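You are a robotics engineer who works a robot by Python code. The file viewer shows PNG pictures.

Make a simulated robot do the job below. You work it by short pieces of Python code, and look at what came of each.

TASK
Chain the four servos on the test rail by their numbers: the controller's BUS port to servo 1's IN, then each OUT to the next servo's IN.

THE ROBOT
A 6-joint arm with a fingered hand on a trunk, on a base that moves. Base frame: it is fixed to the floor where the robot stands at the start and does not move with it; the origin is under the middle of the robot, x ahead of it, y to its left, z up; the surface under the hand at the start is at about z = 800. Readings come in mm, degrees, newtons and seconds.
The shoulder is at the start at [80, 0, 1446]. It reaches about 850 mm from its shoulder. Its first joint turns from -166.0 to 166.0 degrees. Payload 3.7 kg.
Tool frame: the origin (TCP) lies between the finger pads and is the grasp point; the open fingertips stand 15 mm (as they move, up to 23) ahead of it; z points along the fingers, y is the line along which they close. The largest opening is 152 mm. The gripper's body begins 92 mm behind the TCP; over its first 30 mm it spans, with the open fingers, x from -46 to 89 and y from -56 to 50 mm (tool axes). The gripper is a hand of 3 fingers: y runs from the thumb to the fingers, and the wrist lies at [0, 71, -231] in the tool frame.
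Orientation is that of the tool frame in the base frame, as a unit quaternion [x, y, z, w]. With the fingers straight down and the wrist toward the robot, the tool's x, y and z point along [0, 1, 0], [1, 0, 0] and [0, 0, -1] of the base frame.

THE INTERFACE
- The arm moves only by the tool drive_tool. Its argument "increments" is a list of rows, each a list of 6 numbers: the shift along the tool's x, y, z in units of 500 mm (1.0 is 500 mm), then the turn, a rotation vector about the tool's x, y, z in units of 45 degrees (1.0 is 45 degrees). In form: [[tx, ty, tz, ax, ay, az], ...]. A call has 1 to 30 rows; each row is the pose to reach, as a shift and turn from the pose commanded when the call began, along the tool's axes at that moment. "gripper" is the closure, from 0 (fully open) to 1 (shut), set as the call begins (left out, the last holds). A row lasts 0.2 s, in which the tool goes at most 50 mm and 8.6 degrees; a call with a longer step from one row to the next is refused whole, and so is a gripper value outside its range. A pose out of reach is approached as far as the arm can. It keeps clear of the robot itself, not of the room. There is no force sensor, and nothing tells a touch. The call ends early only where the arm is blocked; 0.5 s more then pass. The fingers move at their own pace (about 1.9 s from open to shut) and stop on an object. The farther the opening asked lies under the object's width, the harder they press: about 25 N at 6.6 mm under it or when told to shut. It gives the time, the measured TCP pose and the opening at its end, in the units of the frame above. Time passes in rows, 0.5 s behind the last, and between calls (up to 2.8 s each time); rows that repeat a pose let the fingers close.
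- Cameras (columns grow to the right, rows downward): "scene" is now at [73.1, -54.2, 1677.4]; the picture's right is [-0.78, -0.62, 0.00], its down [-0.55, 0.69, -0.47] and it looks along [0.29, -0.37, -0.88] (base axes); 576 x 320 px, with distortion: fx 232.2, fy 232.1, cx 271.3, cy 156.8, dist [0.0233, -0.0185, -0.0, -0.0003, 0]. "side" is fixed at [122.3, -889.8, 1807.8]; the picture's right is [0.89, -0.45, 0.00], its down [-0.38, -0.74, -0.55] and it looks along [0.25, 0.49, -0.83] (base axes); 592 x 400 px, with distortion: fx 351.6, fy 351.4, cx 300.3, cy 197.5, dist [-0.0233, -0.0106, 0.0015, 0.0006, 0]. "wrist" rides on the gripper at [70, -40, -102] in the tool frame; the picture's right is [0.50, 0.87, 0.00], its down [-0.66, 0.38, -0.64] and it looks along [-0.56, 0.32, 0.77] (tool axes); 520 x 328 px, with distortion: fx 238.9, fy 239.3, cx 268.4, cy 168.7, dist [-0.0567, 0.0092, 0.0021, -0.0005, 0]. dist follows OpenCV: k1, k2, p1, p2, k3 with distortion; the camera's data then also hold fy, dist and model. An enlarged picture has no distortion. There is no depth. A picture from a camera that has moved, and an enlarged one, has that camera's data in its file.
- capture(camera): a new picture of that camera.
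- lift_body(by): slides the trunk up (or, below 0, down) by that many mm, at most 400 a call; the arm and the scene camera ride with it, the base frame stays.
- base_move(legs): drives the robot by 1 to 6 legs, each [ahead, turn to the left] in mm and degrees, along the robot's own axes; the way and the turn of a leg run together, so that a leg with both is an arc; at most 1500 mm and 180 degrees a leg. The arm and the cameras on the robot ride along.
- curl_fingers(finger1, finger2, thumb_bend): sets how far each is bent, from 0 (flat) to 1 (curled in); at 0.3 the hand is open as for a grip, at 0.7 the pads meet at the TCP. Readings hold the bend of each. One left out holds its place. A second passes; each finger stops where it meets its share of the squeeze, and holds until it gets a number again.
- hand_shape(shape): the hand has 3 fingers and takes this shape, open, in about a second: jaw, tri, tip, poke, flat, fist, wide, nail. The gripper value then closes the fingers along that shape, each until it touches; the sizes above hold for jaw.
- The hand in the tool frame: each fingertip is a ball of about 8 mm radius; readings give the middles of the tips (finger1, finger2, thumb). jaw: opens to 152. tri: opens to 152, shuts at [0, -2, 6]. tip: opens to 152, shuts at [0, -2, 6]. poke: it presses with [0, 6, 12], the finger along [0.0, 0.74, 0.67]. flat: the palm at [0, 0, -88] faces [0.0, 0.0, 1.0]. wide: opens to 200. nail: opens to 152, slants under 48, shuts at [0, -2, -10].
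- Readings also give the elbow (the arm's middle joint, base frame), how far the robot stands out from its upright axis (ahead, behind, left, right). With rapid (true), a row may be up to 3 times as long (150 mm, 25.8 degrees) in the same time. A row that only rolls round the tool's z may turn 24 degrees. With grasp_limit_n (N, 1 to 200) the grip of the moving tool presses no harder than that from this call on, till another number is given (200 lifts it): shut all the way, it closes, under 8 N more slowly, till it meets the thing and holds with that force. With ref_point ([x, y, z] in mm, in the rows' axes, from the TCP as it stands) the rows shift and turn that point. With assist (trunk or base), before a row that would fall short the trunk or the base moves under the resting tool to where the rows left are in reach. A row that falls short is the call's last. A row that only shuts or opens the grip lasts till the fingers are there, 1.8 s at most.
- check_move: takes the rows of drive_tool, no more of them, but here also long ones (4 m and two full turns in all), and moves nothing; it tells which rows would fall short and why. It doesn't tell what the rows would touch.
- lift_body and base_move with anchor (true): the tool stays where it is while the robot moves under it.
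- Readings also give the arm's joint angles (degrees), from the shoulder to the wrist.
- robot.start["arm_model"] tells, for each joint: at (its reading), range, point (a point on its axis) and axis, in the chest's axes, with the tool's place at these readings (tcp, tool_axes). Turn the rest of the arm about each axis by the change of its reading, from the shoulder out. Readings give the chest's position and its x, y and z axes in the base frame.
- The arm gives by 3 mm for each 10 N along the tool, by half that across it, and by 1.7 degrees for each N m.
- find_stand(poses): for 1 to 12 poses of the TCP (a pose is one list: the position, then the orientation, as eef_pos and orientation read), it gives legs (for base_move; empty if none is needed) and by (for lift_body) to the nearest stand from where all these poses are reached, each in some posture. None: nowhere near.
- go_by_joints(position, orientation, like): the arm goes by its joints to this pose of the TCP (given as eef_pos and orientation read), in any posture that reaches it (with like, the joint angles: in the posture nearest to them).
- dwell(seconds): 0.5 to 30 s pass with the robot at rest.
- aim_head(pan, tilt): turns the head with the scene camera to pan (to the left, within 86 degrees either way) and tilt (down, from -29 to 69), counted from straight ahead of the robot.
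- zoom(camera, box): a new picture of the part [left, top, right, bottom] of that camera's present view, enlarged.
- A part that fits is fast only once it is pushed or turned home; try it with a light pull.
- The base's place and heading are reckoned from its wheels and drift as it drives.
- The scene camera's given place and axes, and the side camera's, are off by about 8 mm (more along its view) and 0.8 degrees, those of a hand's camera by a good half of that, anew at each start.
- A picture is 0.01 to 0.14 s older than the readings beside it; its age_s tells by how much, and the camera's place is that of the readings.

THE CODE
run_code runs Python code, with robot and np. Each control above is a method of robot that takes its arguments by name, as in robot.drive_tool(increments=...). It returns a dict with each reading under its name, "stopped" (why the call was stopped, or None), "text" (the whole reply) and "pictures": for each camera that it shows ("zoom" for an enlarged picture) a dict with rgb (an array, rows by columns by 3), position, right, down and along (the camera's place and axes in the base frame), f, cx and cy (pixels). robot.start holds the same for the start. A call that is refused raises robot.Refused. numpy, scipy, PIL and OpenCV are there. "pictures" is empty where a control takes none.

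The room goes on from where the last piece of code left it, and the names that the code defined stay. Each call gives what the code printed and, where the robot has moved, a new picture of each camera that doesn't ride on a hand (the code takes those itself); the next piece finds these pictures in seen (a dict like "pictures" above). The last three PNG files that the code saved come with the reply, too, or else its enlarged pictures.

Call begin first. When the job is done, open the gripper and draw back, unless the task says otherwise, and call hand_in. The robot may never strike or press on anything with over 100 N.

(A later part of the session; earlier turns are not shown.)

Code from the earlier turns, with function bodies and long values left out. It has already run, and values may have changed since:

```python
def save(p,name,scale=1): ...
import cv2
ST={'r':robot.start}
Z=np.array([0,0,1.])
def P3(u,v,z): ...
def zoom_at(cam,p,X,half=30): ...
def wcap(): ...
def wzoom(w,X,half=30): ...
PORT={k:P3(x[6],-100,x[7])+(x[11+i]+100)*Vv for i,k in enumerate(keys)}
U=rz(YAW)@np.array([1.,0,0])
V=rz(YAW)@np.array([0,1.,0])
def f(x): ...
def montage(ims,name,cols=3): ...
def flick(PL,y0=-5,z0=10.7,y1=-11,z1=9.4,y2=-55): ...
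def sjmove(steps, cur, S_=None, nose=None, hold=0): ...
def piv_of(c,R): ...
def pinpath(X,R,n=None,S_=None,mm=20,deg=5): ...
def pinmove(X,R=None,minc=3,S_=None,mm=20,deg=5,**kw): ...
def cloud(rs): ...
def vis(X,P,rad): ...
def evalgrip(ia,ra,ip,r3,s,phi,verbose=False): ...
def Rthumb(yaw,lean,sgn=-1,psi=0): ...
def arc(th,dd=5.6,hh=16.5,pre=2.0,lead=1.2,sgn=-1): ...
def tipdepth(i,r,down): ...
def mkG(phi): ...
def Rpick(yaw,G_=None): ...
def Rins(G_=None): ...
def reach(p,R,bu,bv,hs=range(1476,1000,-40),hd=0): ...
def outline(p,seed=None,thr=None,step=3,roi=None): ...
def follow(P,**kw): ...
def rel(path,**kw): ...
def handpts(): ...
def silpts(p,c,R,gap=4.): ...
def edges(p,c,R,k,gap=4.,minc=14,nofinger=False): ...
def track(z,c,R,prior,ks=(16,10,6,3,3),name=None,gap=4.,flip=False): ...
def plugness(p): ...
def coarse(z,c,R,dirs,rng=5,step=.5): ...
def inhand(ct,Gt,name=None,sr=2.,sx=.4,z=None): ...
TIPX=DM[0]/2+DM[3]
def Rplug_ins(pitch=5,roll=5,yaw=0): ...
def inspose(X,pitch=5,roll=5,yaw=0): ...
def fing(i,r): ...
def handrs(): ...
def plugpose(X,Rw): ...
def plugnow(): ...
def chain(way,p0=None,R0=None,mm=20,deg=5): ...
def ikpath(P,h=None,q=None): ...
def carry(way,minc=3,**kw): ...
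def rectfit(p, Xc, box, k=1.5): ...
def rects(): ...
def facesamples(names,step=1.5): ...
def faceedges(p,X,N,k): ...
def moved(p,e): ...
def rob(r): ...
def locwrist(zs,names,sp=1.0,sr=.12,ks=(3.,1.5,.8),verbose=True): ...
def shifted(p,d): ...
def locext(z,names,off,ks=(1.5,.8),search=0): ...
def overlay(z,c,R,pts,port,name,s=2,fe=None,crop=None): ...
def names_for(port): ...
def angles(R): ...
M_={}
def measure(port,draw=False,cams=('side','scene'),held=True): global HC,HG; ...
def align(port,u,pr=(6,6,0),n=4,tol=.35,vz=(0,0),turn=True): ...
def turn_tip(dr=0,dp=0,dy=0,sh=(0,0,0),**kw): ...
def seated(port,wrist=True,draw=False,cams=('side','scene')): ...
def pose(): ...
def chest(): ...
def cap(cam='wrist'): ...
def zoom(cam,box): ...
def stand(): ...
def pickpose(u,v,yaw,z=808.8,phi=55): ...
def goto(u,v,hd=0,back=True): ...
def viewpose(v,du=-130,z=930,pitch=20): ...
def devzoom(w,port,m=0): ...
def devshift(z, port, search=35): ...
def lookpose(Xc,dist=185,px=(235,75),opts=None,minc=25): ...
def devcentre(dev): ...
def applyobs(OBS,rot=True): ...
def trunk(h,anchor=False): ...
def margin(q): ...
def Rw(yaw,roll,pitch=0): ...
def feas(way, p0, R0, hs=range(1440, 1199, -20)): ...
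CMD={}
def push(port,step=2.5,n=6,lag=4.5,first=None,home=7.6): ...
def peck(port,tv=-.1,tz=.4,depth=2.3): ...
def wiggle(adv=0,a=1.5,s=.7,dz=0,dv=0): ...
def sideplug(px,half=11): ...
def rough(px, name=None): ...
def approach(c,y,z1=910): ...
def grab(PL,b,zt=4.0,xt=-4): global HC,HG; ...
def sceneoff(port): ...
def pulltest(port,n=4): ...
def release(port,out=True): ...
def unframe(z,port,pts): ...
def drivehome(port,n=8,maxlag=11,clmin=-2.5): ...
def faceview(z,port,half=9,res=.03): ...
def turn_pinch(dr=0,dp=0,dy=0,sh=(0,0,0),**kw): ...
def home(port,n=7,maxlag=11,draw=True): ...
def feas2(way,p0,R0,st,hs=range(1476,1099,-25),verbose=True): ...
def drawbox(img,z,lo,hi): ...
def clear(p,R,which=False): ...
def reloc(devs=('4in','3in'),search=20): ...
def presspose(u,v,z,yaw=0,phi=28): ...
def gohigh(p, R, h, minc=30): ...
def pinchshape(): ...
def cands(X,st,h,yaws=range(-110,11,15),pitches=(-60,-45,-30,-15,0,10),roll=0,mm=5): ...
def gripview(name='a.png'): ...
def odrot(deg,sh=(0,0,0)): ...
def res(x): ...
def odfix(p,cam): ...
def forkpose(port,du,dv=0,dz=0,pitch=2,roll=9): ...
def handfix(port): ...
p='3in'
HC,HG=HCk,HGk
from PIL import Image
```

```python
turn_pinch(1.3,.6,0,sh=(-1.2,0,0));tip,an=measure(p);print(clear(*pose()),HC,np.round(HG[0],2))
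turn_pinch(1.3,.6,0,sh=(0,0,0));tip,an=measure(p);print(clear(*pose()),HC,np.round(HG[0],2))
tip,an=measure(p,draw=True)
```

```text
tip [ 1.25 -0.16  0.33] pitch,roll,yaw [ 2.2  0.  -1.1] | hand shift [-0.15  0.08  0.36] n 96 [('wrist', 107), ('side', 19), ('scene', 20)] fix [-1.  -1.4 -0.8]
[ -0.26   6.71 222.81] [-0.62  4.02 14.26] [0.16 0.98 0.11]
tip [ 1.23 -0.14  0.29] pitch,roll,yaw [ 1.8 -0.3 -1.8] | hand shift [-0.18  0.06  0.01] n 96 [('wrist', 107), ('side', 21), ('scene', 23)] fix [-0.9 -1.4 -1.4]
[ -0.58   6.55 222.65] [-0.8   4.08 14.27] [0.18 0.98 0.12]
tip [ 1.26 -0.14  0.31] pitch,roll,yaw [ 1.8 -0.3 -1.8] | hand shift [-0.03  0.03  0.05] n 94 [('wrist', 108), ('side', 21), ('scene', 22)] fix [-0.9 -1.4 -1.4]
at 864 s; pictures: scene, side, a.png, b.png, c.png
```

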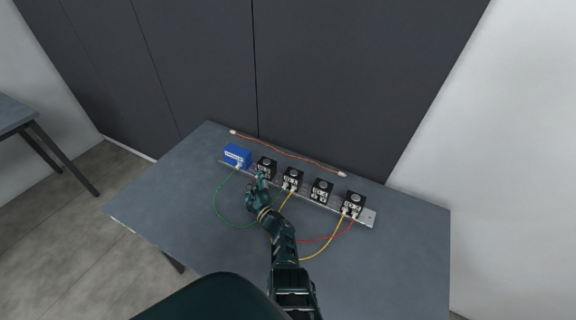

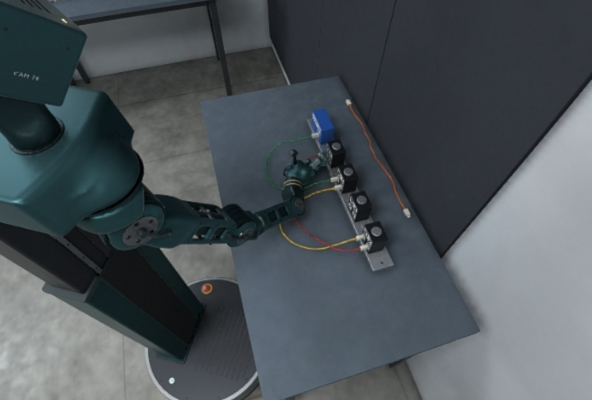

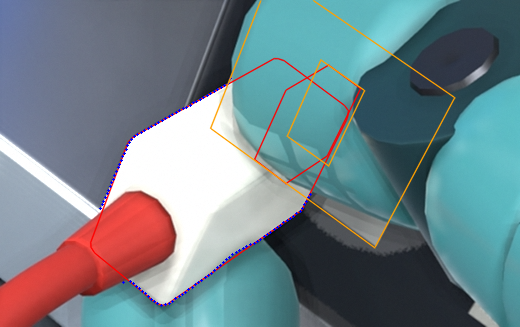

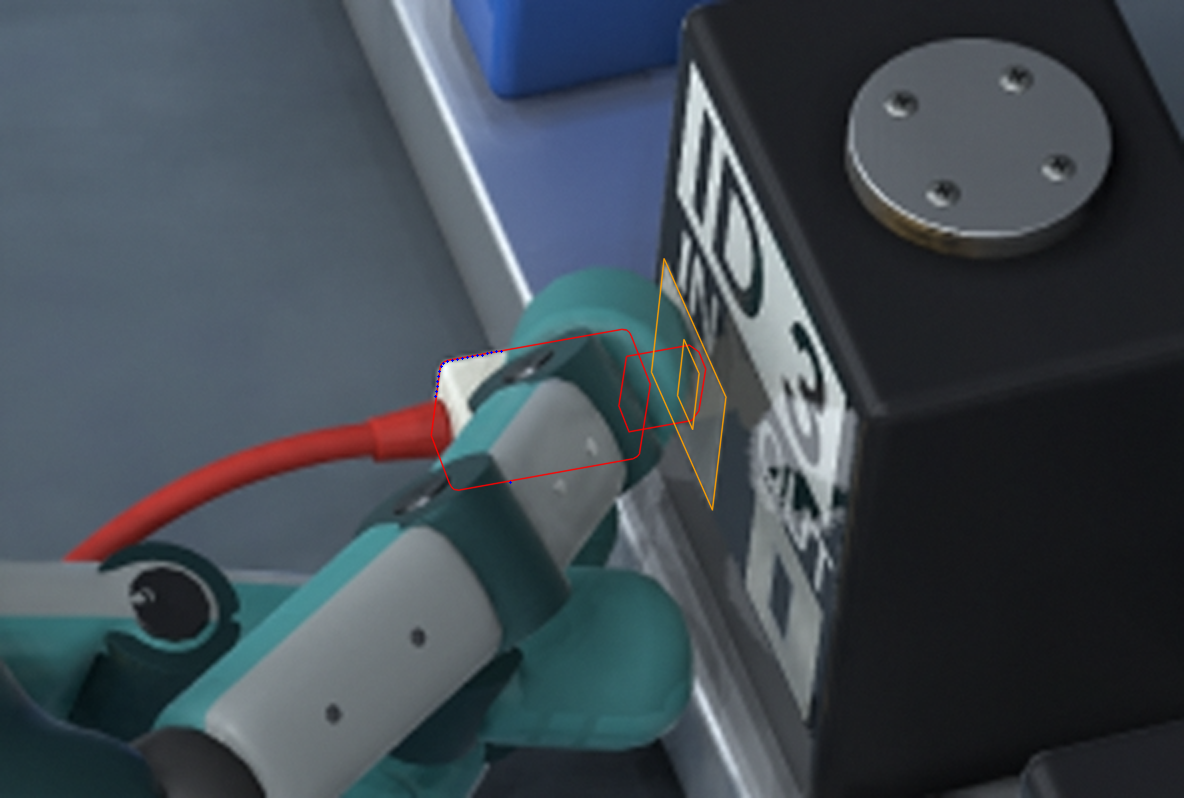

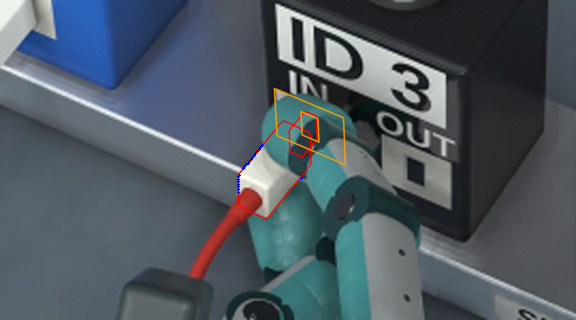

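```python
for k in range(4):
    rel([P3(-1.3,0,0)],mm=1.5);tip,an=measure(p);print(clear(*pose()),HC,np.round(HG[0],2))
    if tip[0]<.7: break
tip,an=measure(p)
```

```text
tip [ 1.26 -0.14  0.31] pitch,roll,yaw [ 1.6 -1.  -1.3] | hand shift [0.08 0.02 0.27] n 103 [('wrist', 106), ('side', 22), ('scene', 21)] fix [-0.9 -1.5 -1.4]
[ -0.8    6.88 222.98] [-0.76  4.12 14.59] [0.18 0.98 0.12]
tip [ 1.07 -0.16  0.27] pitch,roll,yaw [ 0.7 -1.4 -2. ] | hand shift [0.01 0.38 0.65] n 102 [('wrist', 103), ('side', 21), ('scene', 25)] fix [-0.6 -1.6 -1.1]
[ -1.57   8.71 224.81] [-0.74  4.5  15.24] [0.2  0.97 0.11]
tip [-0.32 -0.45 -0.31] pitch,roll,yaw [-1.2 -2.2 -0.4] | hand shift [ 0.84 -0.22 -0.43] n 104 [('wrist', 102), ('side', 23), ('scene', 22)] fix [-0.9 -1.5 -0.8]
[ -3.13   9.35 225.65] [ 0.09  4.28 14.81] [0.23 0.97 0.1 ]
tip [-0.16 -0.   -2.97] pitch,roll,yaw [ 4.1 -1.5  0.3] | hand shift [-0.79  0.12  0.39] n 104 [('wrist', 103), ('side', 20), ('scene', 21)] fix [-0.9 -1.5 -0.8]
at 867 s; pictures: scene, side, 2951_zoom.png, 2952_zoom.png, 2954_zoom.png
```

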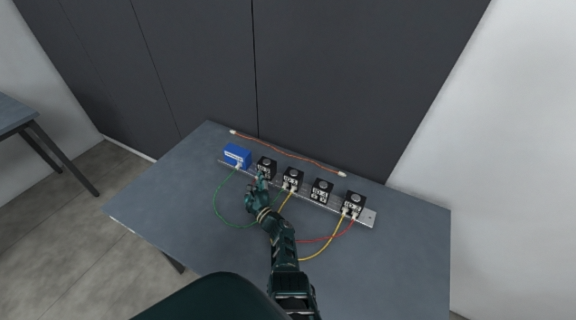

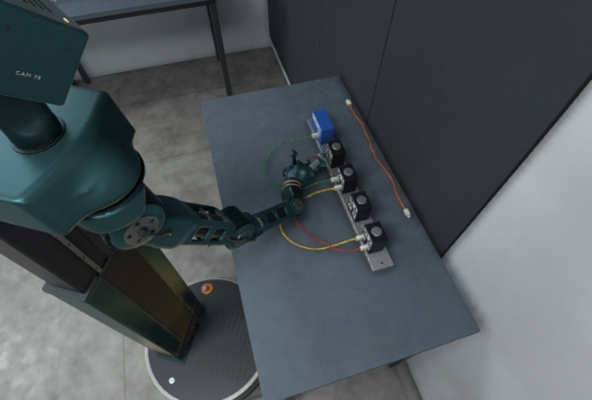

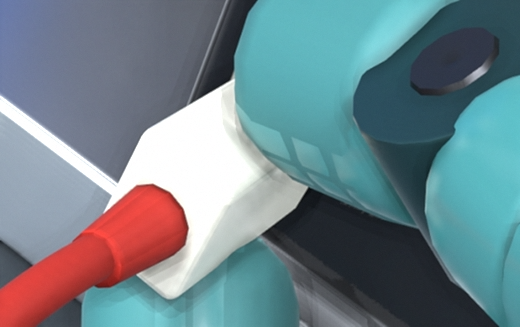

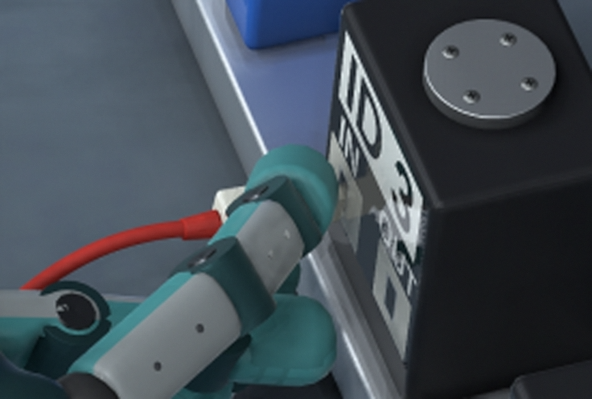

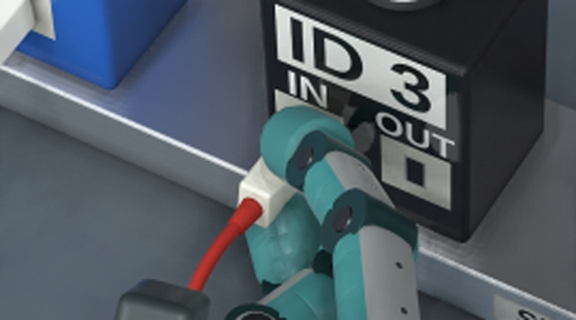

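```python
rel([P3(-2.5,0,0.8),P3(-3.5,0,3)],mm=1.5)
for k in range(3): tip,an=measure(p)
print(clear(*pose()),HC,np.round(HG[0],2),ST['r']['fingertips'])
for pt in (1,2,3,4,5):
    print(pt,[np.round(clear(*inspose(PORT[p]+U*2,pt,rl))[0],1) for rl in (-1,0,1,2,3)],clear(*inspose(PORT[p]+U*7.5,pt,1)))
```

```text
tip [-3.2  -0.05  0.19] pitch,roll,yaw [ 4.9 -1.3  0.1] | hand shift [-0.16  0.05  0.16] n 97 [('wrist', 103), ('side', 34), ('scene', 22)] fix [-0.8 -1.3 -0.9]
tip [-3.2  -0.04  0.16] pitch,roll,yaw [ 4.9 -1.3  0.2] | hand shift [-0.   -0.01 -0.01] n 97 [('wrist', 103), ('side', 34), ('scene', 22)] fix [-0.8 -1.3 -0.9]
tip [-3.18 -0.01  0.12] pitch,roll,yaw [ 5.  -1.1  0.2] | hand shift [-0.06  0.03  0.09] n 97 [('wrist', 102), ('side', 34), ('scene', 22)] fix [-0.9 -1.3 -0.8]
[  0.38  12.35 228.45] [-0.92  4.47 15.43] [0.12 0.99 0.12] [[11.8, 7.3, 11.7], [-14.3, 7.9, 11.1], [0.0, 35.1, -11.0]]
1 [np.float64(-7.0), np.float64(-5.1), np.float64(-4.4), np.float64(-3.7), np.float64(-2.9)] [ -4.38   4.27 220.58]
2 [np.float64(-4.7), np.float64(-4.0), np.float64(-3.3), np.float64(-2.6), np.float64(-1.9)] [ -3.32   4.23 220.33]
3 [np.float64(-3.7), np.float64(-3.0), np.float64(-2.2), np.float64(-1.5), np.float64(-0.8)] [ -2.25   3.98 220.08]
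4 [np.float64(-2.6), np.float64(-1.9), np.float64(-1.2), np.float64(-0.4), np.float64(0.3)] [ -1.17   3.72 219.82]
5 [np.float64(-1.5), np.float64(-0.8), np.float64(-0.1), np.float64(0.6), np.float64(1.4)] [ -0.08   3.45 219.55]
at 868 s; pictures: scene, side, 2971_zoom.png, 2972_zoom.png, 2974_zoom.png
```

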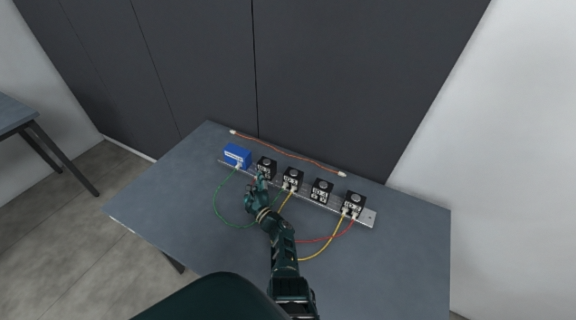

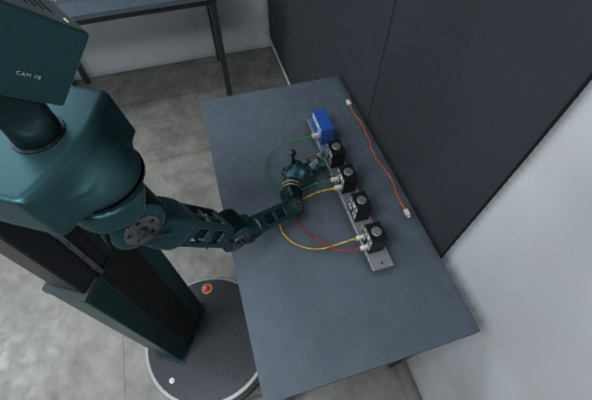

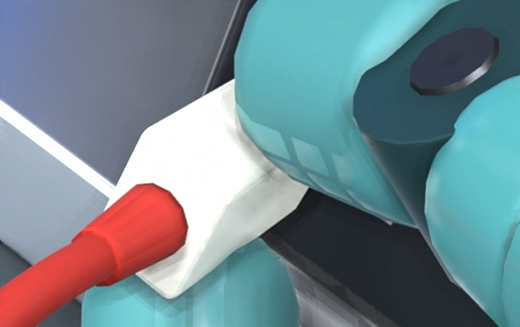

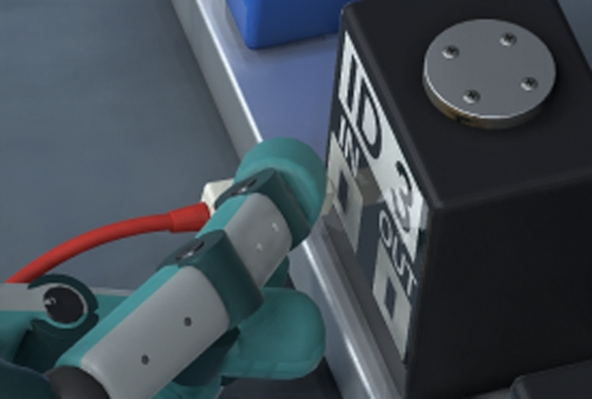

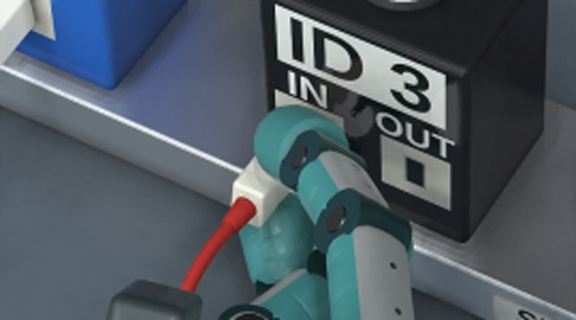

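```python
turn_tip(-1.8,-1,0,sh=(1.5,-.1,.3));tip,an=measure(p);print(clear(*pose()))
tip=peck(p,tv=-.15,tz=.45,depth=2.0);tip,an=measure(p);print(clear(*pose()),HC,np.round(HG[0],2))
```

```text
tip [-1.65  1.11 -0.22] pitch,roll,yaw [4.  0.2 0.3] | hand shift [-0.11  0.07  0.2 ] n 98 [('wrist', 104), ('side', 40), ('scene', 21)] fix [-1.1 -1.  -1.7]
[  1.42  12.45 228.55]
tip [ 0.22 -0.18 -0.04] pitch,roll,yaw [ 4.6  0.3 -0.4] | hand shift [ 0.16 -0.25 -0.67] n 99 [('wrist', 106), ('side', 21), ('scene', 22)] fix [-1.2 -2.1 -0.8]
tip [ 0.19 -0.2   0.02] pitch,roll,yaw [ 4.6  0.2 -0.4] | hand shift [ 0.05 -0.02 -0.06] n 99 [('wrist', 105), ('side', 21), ('scene', 22)] fix [-1.1 -2.1 -0.8]
[ -0.28   8.22 224.32] [-0.82  4.28 14.9 ] [0.12 0.99 0.11]
at 871 s; pictures: scene, side, 2992_zoom.png, 2993_zoom.png, 2995_zoom.png
```

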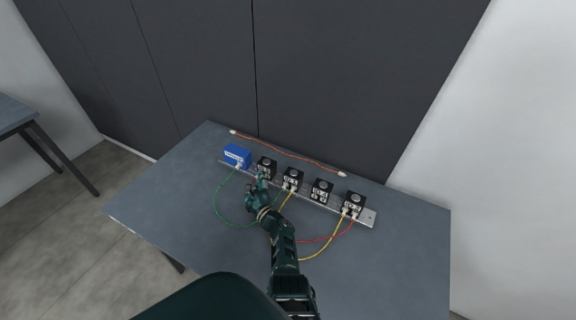

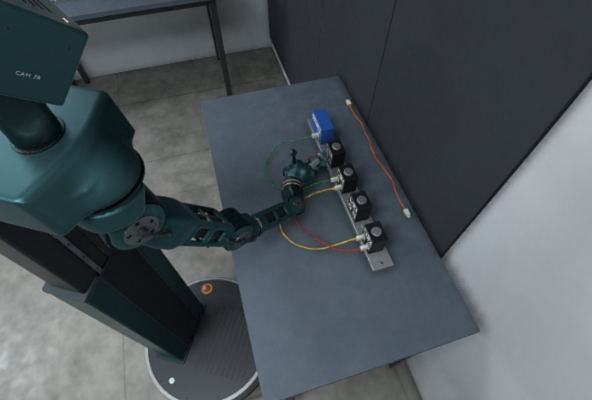

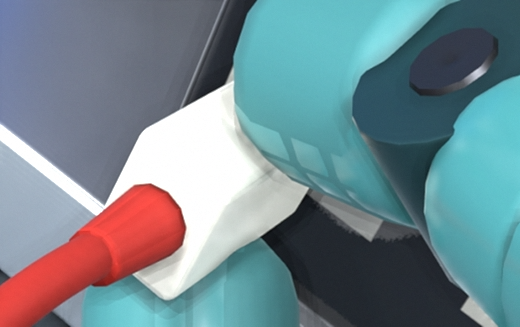

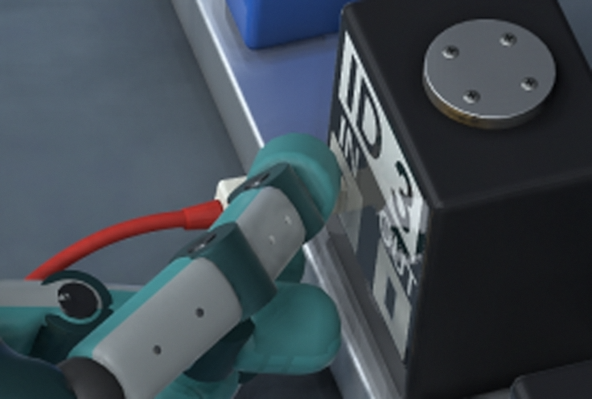

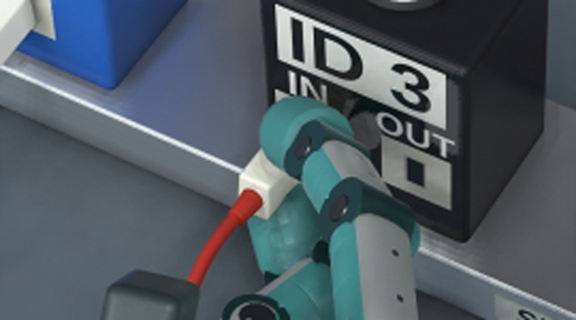

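```python
def tryin(tv,tz,depth=1.8):
    rel([P3(-2.6,0,0)],mm=1.5);tip,an=measure(p)
    for k in range(2):
        d=np.array([-.9,tv,tz])-tip
        if np.abs(d[1:]).max()<.25: break
        rel([P3(*d)*.85],mm=1.);tip,an=measure(p)
    d=np.array([depth,tv,tz])-tip
    rel([P3(min(0,d[0]),d[1]*.8,d[2]*.8),P3(d[0],d[1]*.8,d[2]*.8)],mm=1.);tip,an=measure(p);print('  ->',clear(*pose()),HC,np.round(HG[0],2));return tip
tip=tryin(-.1,.6)
```

```text
tip [-0.49 -0.18 -0.23] pitch,roll,yaw [ 4.8  0.3 -1.1] | hand shift [0.02 0.26 0.5 ] n 99 [('wrist', 105), ('side', 24), ('scene', 22)] fix [-0.7 -1.1 -1. ]
tip [-0.97 -0.23  0.58] pitch,roll,yaw [4.7 0.1 1.4] | hand shift [-0.08 -0.15 -0.01] n 103 [('wrist', 104), ('side', 35), ('scene', 23)] fix [-0.6 -1.5 -0.7]
tip [ 0.61 -0.24  0.67] pitch,roll,yaw [6.9 0.3 0.4] | hand shift [ 0.18 -0.22 -0.74] n 87 [('wrist', 100), ('side', 21), ('scene', 22)] fix [-0.2 -1.2 -1.1]
  -> [  1.22   8.32 224.42] [-0.7   4.17 14.65] [0.08 0.99 0.12]
at 874 s; pictures: scene, side, 3014_zoom.png, 3015_zoom.png, 3017_zoom.png
```

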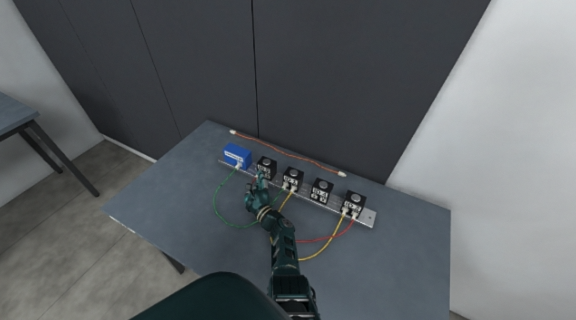

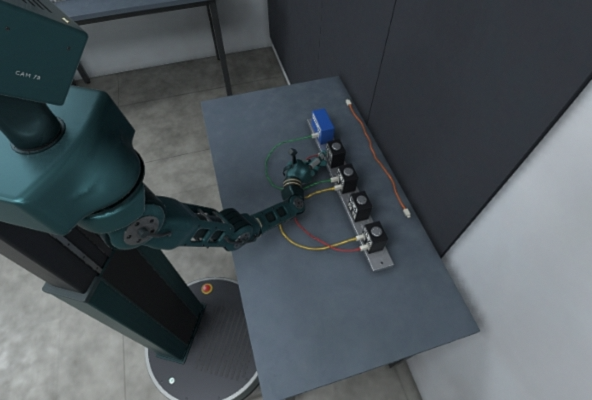

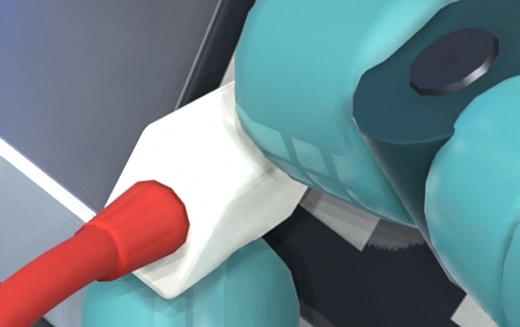

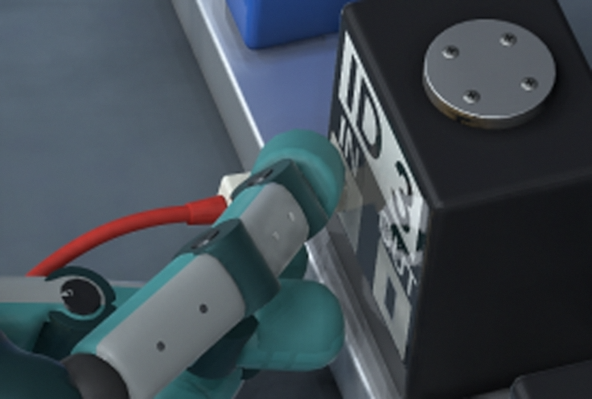

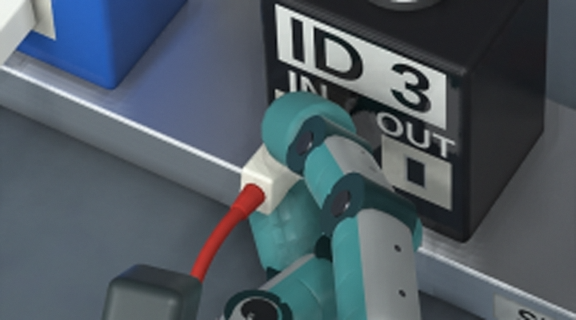

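```python
tip=tryin(.3,.4)
tip,an=measure(p)
Image.fromarray(faceview(M_['views'][1][1],p)).save('a.png')
```

```text
tip [ 0.16 -0.23  0.63] pitch,roll,yaw [ 7.3 -0.  -0.2] | hand shift [0.16 0.24 0.44] n 85 [('wrist', 102), ('side', 21), ('scene', 21)] fix [-0.4 -1.8 -1.4]
tip [-0.73 -0.24  0.72] pitch,roll,yaw [6.2 0.2 0.2] | hand shift [-0.12 -0.    0.16] n 94 [('wrist', 104), ('side', 29), ('scene', 20)] fix [-0.9 -1.9 -0.4]
tip [-1.23  0.97 -0.81] pitch,roll,yaw [6.1 0.3 0.6] | hand shift [-0.23  0.09  0.3 ] n 98 [('wrist', 103), ('side', 37), ('scene', 21)] fix [-1.5 -1.9 -1.3]
tip [ 0.01 -0.2   0.91] pitch,roll,yaw [ 6.2 -0.   0.5] | hand shift [ 0.25 -0.24 -0.7 ] n 89 [('wrist', 102), ('side', 20), ('scene', 23)] fix [-0.4 -2.2 -1.4]
  -> [  1.92   9.14 225.24] [-0.63  4.25 14.85] [0.09 0.99 0.11]
tip [-0.02 -0.21  0.93] pitch,roll,yaw [ 6.3 -0.1  0.5] | hand shift [ 0.04 -0.02 -0.06] n 88 [('wrist', 102), ('side', 20), ('scene', 23)] fix [-0.4 -2.2 -1.4]
at 878 s; pictures: scene, side, a.png
```

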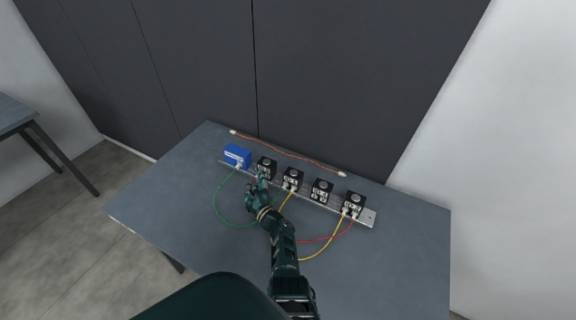

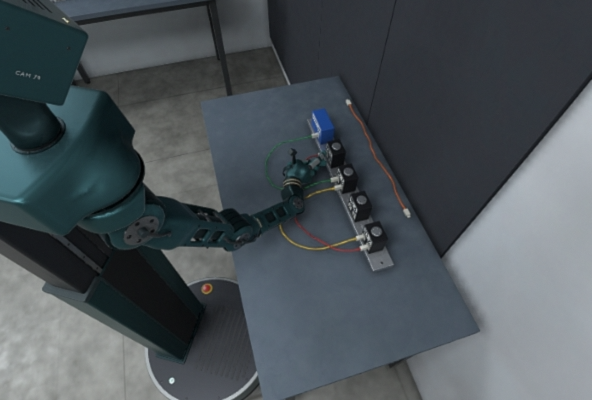

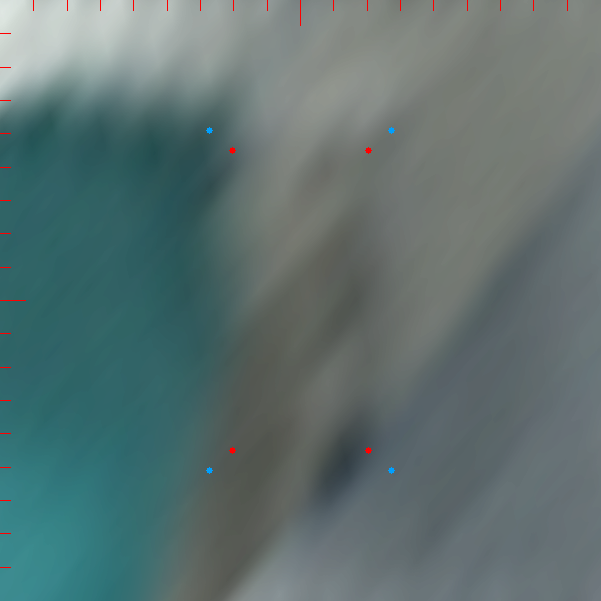

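```python
def measure0(port,**kw):
    M_['tip']=np.array([-9.,0,0]);return measure(port,**kw)
LOG=[]
def tryin(tv,tz,depth=2.2,back=3.2):
    rel([P3(-back,0,0)],mm=1.5);tip,an=measure0(p)
    d=np.array([-1.5,tv,tz])-tip
    if np.abs(d[1:]).max()>.4: rel([P3(*d)*.9],mm=1.);tip,an=measure0(p)
    d=np.array([depth,tv,tz])-tip
    rel([P3(min(0,d[0]),d[1]*.8,d[2]*.8),P3(d[0],d[1]*.8,d[2]*.8)],mm=1.);tip,an=measure0(p);print('  ->',clear(*pose()),HC,np.round(HG[0],2));LOG.append(tip);return tip
tip=tryin(.5,-.6)
measure0(p);Image.fromarray(faceview(M_['views'][1][1],p)).save('a.png')
```

```text
tip [-1.04  0.24  0.79] pitch,roll,yaw [6.3 0.2 0.7] | hand shift [-0.23  0.22  0.66] n 91 [('wrist', 101), ('side', 35), ('scene', 21)] fix [-0.8 -1.2 -0.5]
tip [-1.45  0.97  0.29] pitch,roll,yaw [6.  0.3 0.7] | hand shift [-0.07  0.06  0.14] n 98 [('wrist', 103), ('side', 37), ('scene', 21)] fix [-0.2 -1.8 -0.8]
tip [ 0.21 -0.02 -1.19] pitch,roll,yaw [ 7.3  0.5 -0.1] | hand shift [ 0.22 -0.21 -0.6 ] n 102 [('wrist', 105), ('side', 21), ('scene', 21)] fix [-0.7 -1.5 -1. ]
  -> [  0.12   8.79 224.89] [-0.68  4.29 14.99] [0.07 0.99 0.12]
tip [ 0.17 -0.04 -1.2 ] pitch,roll,yaw [ 7.4  0.4 -0.1] | hand shift [ 0.04 -0.02 -0.07] n 102 [('wrist', 105), ('side', 21), ('scene', 21)] fix [-0.6 -1.5 -1. ]
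at 881 s; pictures: scene, side, a.png
```

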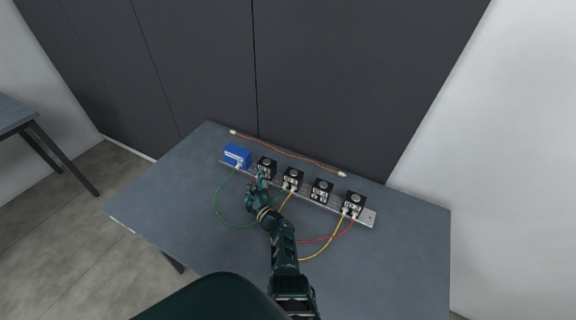

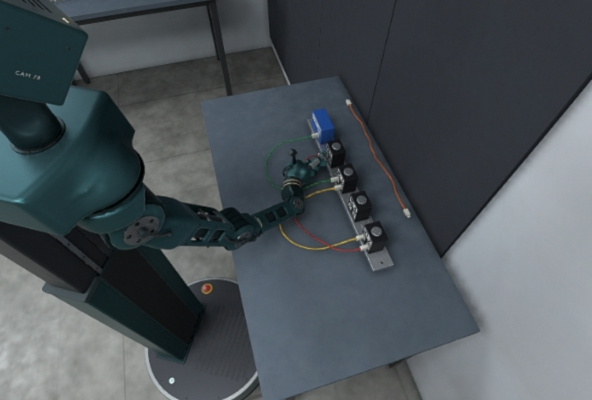

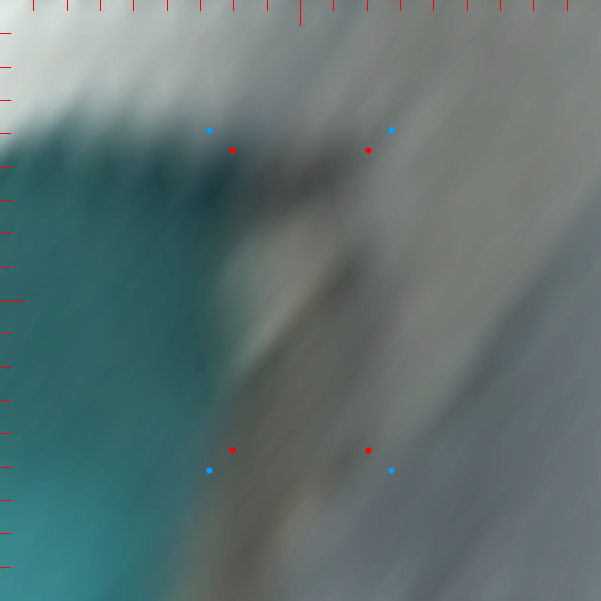

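```python
rel([P3(-6,0,1),P3(-22,14,6),P3(-30,30,8)],mm=5);print(clear(*pose()))
w=wcap();save(w,'a.png')
z=wzoom(w,PORT['3in'],14);im=np.clip((z['rgb'].astype(float)/255)**.6*255,0,255).astype('uint8');Image.fromarray(cv2.resize(im,None,fx=2,fy=2,interpolation=cv2.INTER_CUBIC)).save('b.png')
z=zoom_at('scene',cap('scene'),PORT['3in']-U*15+V*5,35);Image.fromarray(cv2.resize(z['rgb'],None,fx=2,fy=2,interpolation=cv2.INTER_CUBIC)).save('c.png')
```

```text
[  6.72  38.38 254.33]
at 884 s; pictures: scene, side, a.png, b.png, c.png
```

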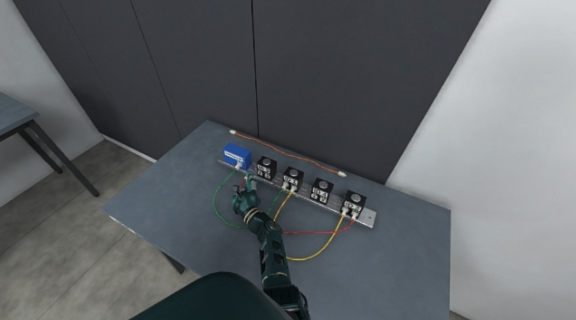

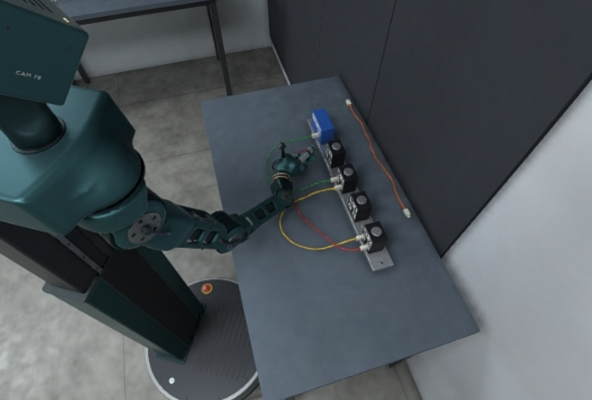

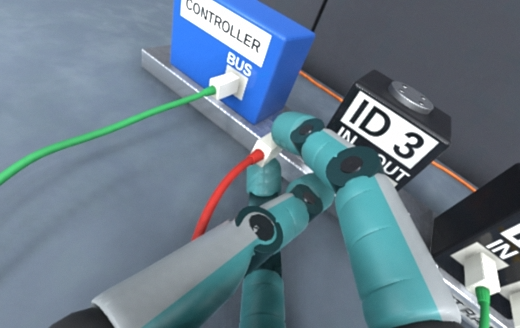

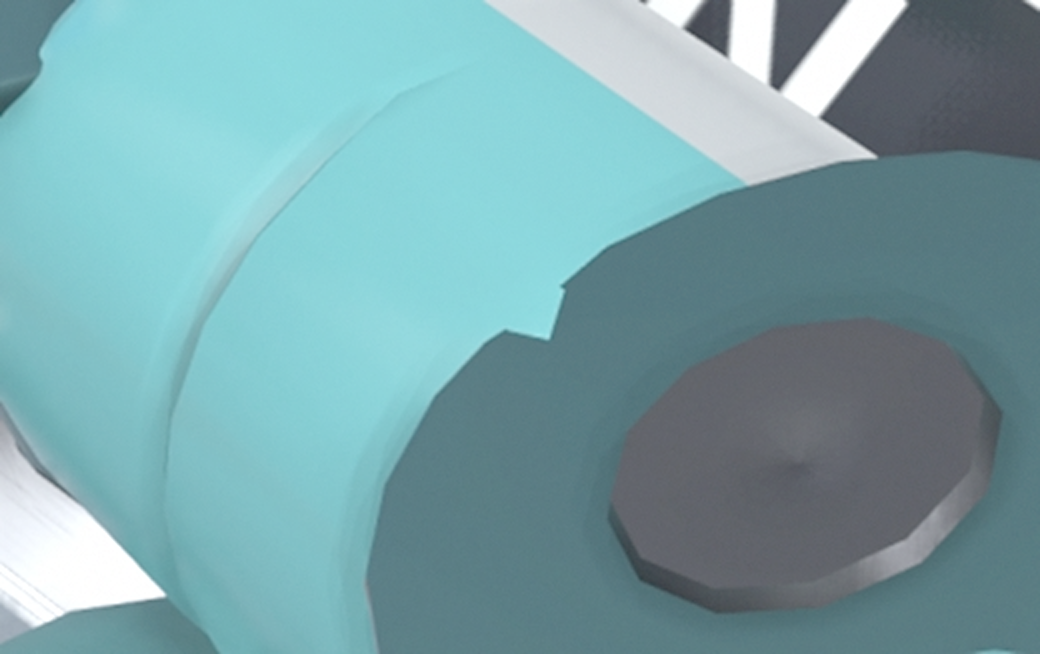

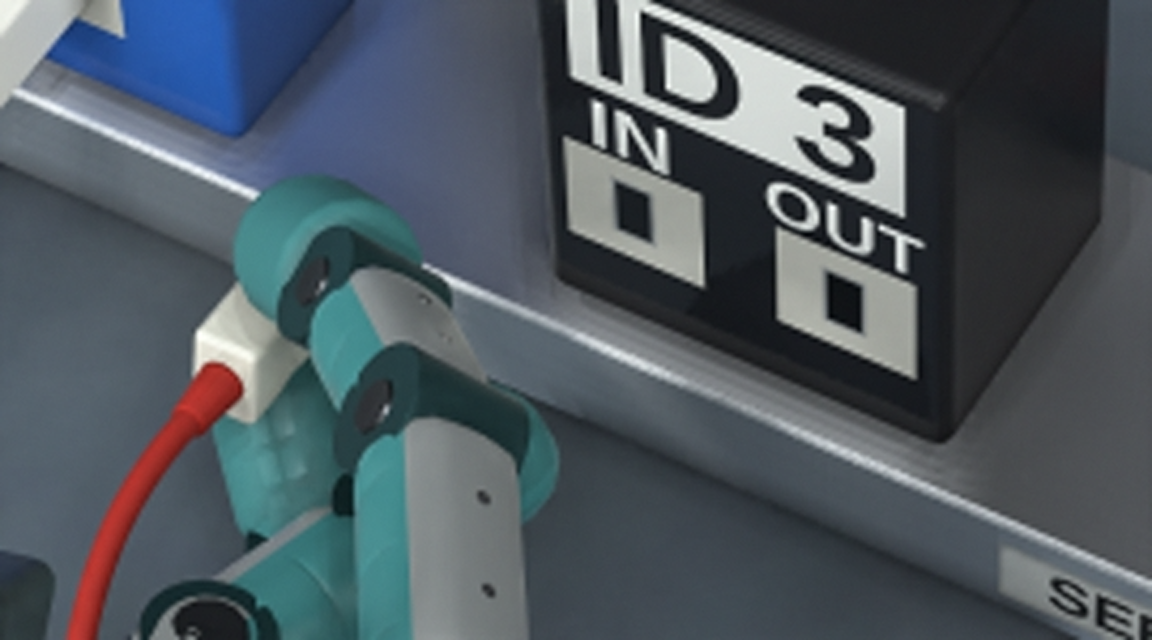

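```python
REC=[]
def rec(port,draw=False):
    measure0(port);measure0(port,draw=draw);REC.append((M_['tool'],M_['ob']))
for i,(rl,dz,du) in enumerate([(4,6,-22),(40,10,-24),(75,14,-26)]):
    Rq=Rplug_ins(7,rl);r=carry([(PORT[p]+U*du+Z*dz-Rq[:,0]*TIPX,Rq)],minc=2)
    rec(p,draw=i==2);print(rl,HC,np.round(HG,3).tolist(),clear(*pose()))
```

```text
tip [-23.32  -2.56   5.04] pitch,roll,yaw [6.4 4.1 0.5] | hand shift [-0.09  0.1   0.4 ] n 100 [('wrist', 100), ('side', 53), ('scene', 21)] fix [-0.7 -2.3 -1.5]
tip [-23.33  -2.57   5.05] pitch,roll,yaw [6.4 4.1 0.5] | hand shift [ 0.04 -0.02 -0.05] n 100 [('wrist', 100), ('side', 55), ('scene', 21)] fix [-0.7 -2.3 -1.6]
4 [-0.69  4.35 15.27] [[0.078, 0.99, 0.114], [0.547, -0.138, 0.826], [0.834, -0.002, -0.552]] [  9.21  32.64 248.74]
tip [-25.5   -1.55   8.56] pitch,roll,yaw [ 6.  38.  -1.7] | hand shift [-0.13  0.04  0.49] n 64 [('wrist', 94), ('side', 50), ('scene', 15)] fix [-1.4 -1.9 -1.4]
tip [-25.49  -1.56   8.57] pitch,roll,yaw [ 6.  37.8 -1.8] | hand shift [-0.01  0.    0.01] n 64 [('wrist', 96), ('side', 50), ('scene', 15)] fix [-1.4 -1.9 -1.4]
40 [-0.84  4.39 15.77] [[0.077, 0.994, 0.072], [0.574, -0.103, 0.813], [0.815, -0.022, -0.578]] [ 39.53  35.34 251.44]
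tip [-26.53  -1.76  11.94] pitch,roll,yaw [ 7.4 76.6  0.4] | hand shift [ 0.08 -0.17 -0.13] n 50 [('wrist', 88), ('side', 43), ('scene', 5)] fix [-0.4 -1.6  0.1]
tip [-26.53  -1.76  11.94] pitch,roll,yaw [ 7.4 76.7  0.4] | hand shift [ 0.01 -0.   -0.01] n 51 [('wrist', 88), ('side', 44), ('scene', 5)] fix [-0.4 -1.6  0.1]
75 [-0.75  4.22 15.63] [[0.082, 0.991, 0.108], [0.57, -0.136, 0.811], [0.818, -0.005, -0.576]] [ 51.73  35.75 251.85]
at 889 s; pictures: scene, side, a.png, b.png, c.png
```

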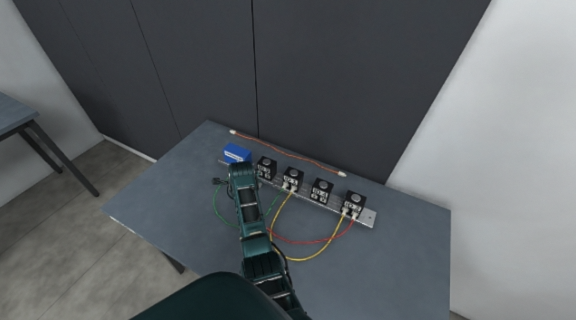

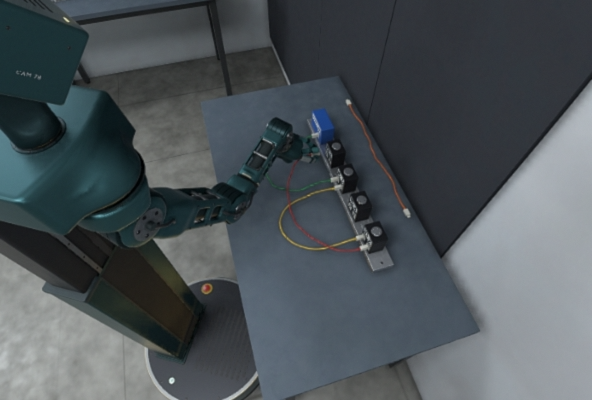

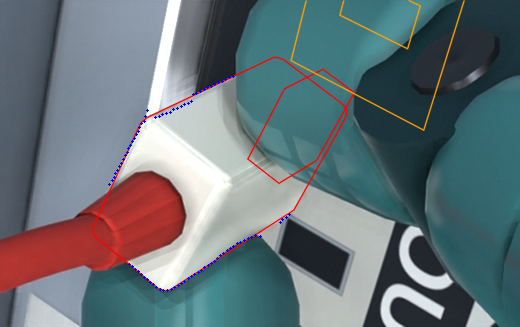

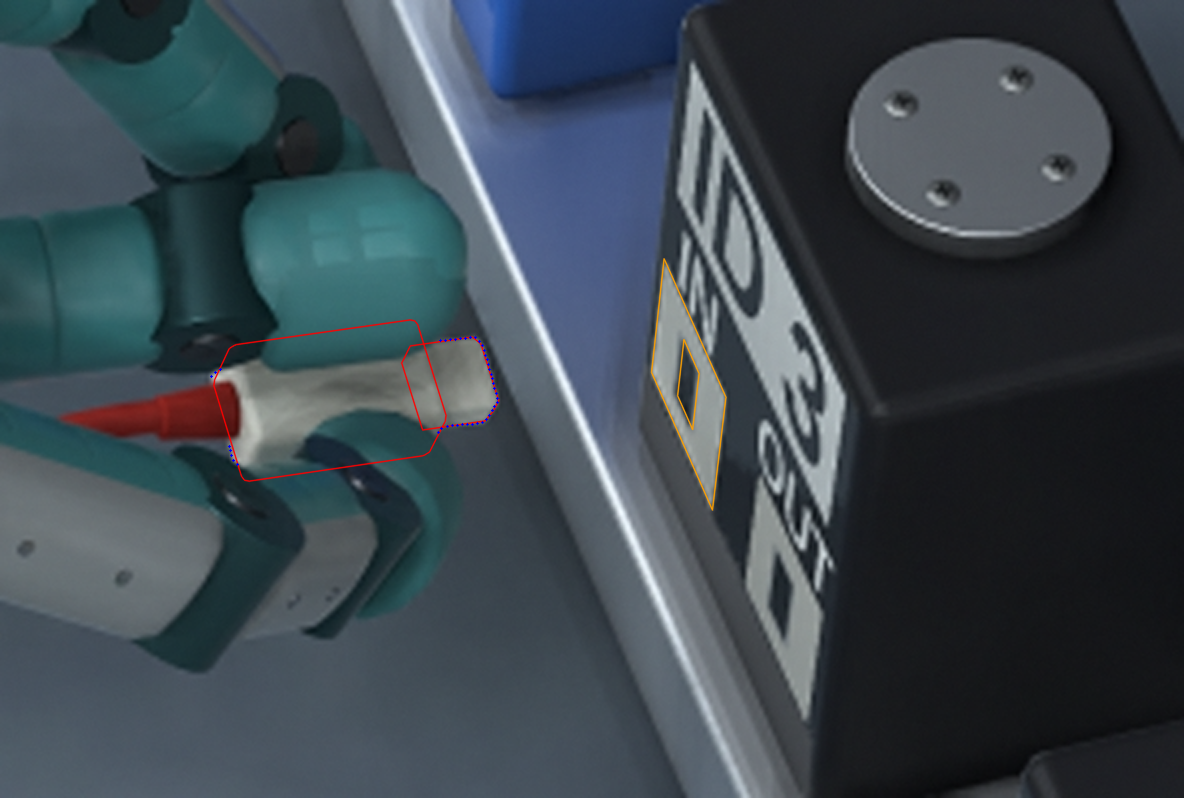

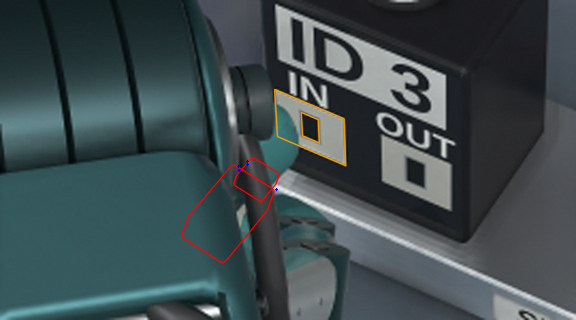

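```python
Rq=Rplug_ins(7,4);r=carry([(PORT[p]+U*-20+Z*6-Rq[:,0]*TIPX,Rq)],minc=2)
measure0(p);tip=align(p,-6,pr=(5.5,1,0),n=2,tol=.6,vz=(.3,.6));print(clear(*pose()))
def creep(tv,tz,u=-1.3,tol=.22,n=7,g=.7):
    for k in range(n):
        tip,an=measure0(p);d=np.array([u,tv,tz])-tip
        if np.abs(d[1:]).max()<tol and abs(d[0])<.8: return True
        rel([P3(d[0]*.8,d[1]*g,d[2]*g)],mm=1.,hold=3)
    return False
ok=creep(.3,.25);print(ok,clear(*pose()))
```

```text
tip [-21.07  -2.33   4.56] pitch,roll,yaw [7.9 4.1 1.6] | hand shift [ 0.05 -0.48 -0.26] n 100 [('wrist', 100), ('side', 44), ('scene', 23)] fix [-0.3 -1.9 -0.5]
tip [-21.1   -2.34   4.6 ] pitch,roll,yaw [8.  4.  1.7] | hand shift [ 0.06 -0.02 -0.08] n 100 [('wrist', 101), ('side', 43), ('scene', 23)] fix [-0.2 -1.9 -0.5]
tip [-6.7   1.19  0.91] pitch,roll,yaw [5.1 1.4 1.1] | hand shift [-0.2   0.06  0.23] n 96 [('wrist', 106), ('side', 46), ('scene', 19)] fix [-0.6 -1.8 -1.1]
tip [-6.22  0.58  0.28] pitch,roll,yaw [5.5 0.8 0. ] | hand shift [ 0.02 -0.04 -0.06] n 97 [('wrist', 105), ('side', 44), ('scene', 20)] fix [-1.4 -1.6  0. ]
[ -0.46  15.12 231.84]
tip [-6.21  0.59  0.27] pitch,roll,yaw [5.6 0.8 0. ] | hand shift [-0.01  0.    0.02] n 98 [('wrist', 105), ('side', 44), ('scene', 20)] fix [-1.4 -1.6  0. ]
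tip [-2.57 -0.76  0.42] pitch,roll,yaw [ 5.   0.9 -0.1] | hand shift [ 0.12 -0.03 -0.07] n 114 [('wrist', 104), ('side', 40), ('scene', 20)] fix [-0.6 -1.8 -1.5]
tip [-2.    0.92  0.07] pitch,roll,yaw [4.9 0.9 0.2] | hand shift [-0.25  0.15  0.38] n 101 [('wrist', 105), ('side', 41), ('scene', 21)] fix [-0.6 -2.  -1. ]
tip [-1.16 -0.35  0.52] pitch,roll,yaw [ 5.4  0.9 -0. ] | hand shift [ 0.21 -0.15 -0.39] n 109 [('wrist', 102), ('side', 40), ('scene', 21)] fix [-0.6 -1.5 -0.8]
tip [-0.64 -0.15  0.93] pitch,roll,yaw [ 6.5  1.4 -3.2] | hand shift [0.02 0.16 0.05] n 85 [('wrist', 102), ('side', 35), ('scene', 22)] fix [-1.2 -1.5 -0.8]
tip [-1.16  1.95  0.06] pitch,roll,yaw [ 5.1  1.1 -0.7] | hand shift [-0.26  0.02  0.4 ] n 97 [('wrist', 105), ('side', 40), ('scene', 19)] fix [ 0.2 -1.6 -0.4]
tip [-1.72  0.46  0.03] pitch,roll,yaw [ 5.2  1.2 -0.7] | hand shift [ 0.08 -0.04 -0.12] n 102 [('wrist', 105), ('side', 45), ('scene', 19)] fix [-0.8 -1.7 -1.5]
True [ -0.26  11.78 227.88]
at 901 s; pictures: scene, side, 3203_zoom.png, 3204_zoom.png, 3206_zoom.png
```

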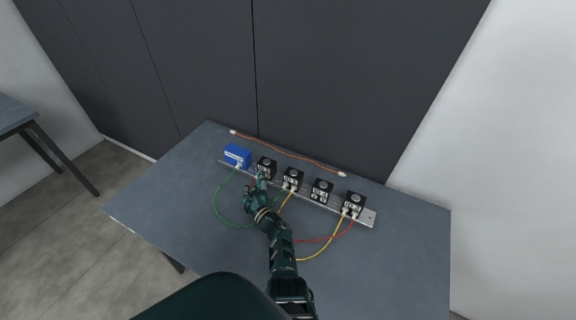

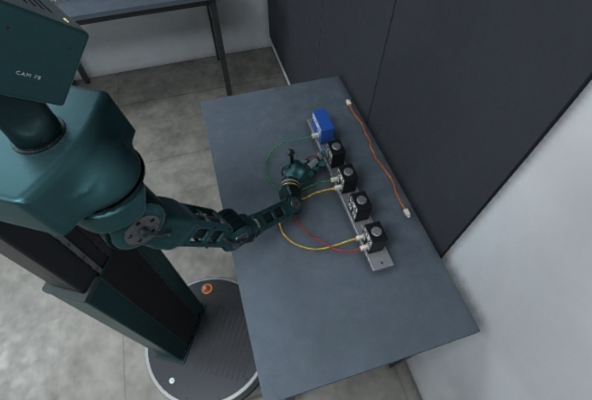

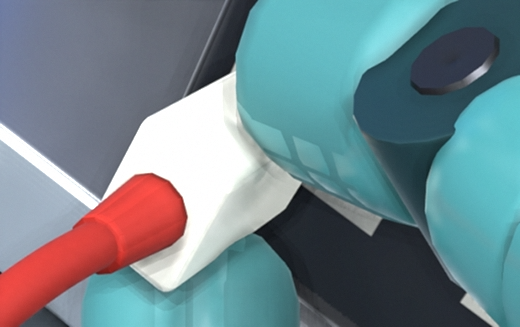

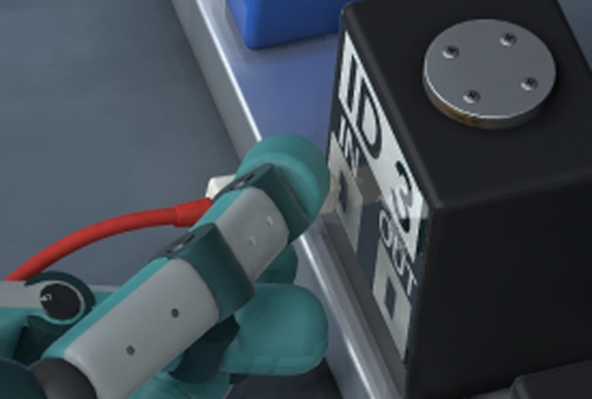

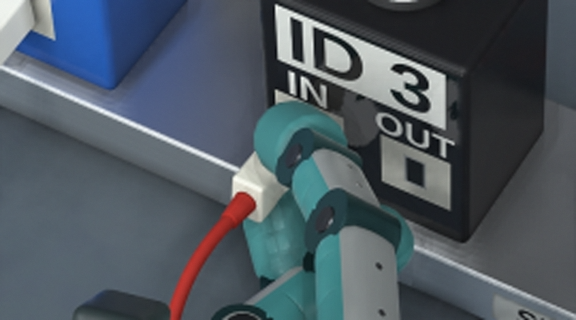

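```python
rel([P3(3.9,0,0.1)],mm=1.,hold=3);measure0(p);tip,an=measure0(p);print(clear(*pose()),HC,np.round(HG[0],2))
Image.fromarray(faceview(M_['views'][1][1],p)).save('a.png')
```

```text
tip [ 0.72 -0.22 -0.09] pitch,roll,yaw [ 6.5  1.  -3.4] | hand shift [ 0.35 -0.28 -1.01] n 88 [('wrist', 103), ('side', 26), ('scene', 22)] fix [-0.5 -1.  -0.9]
tip [ 0.72 -0.22 -0.09] pitch,roll,yaw [ 6.5  1.1 -3.4] | hand shift [-0.04  0.03  0.07] n 88 [('wrist', 103), ('side', 24), ('scene', 22)] fix [-0.5 -1.  -0.9]
[ -0.33   9.38 225.48] [-0.59  3.6  14.78] [0.05 0.99 0.11]
at 903 s; pictures: scene, side, a.png
```

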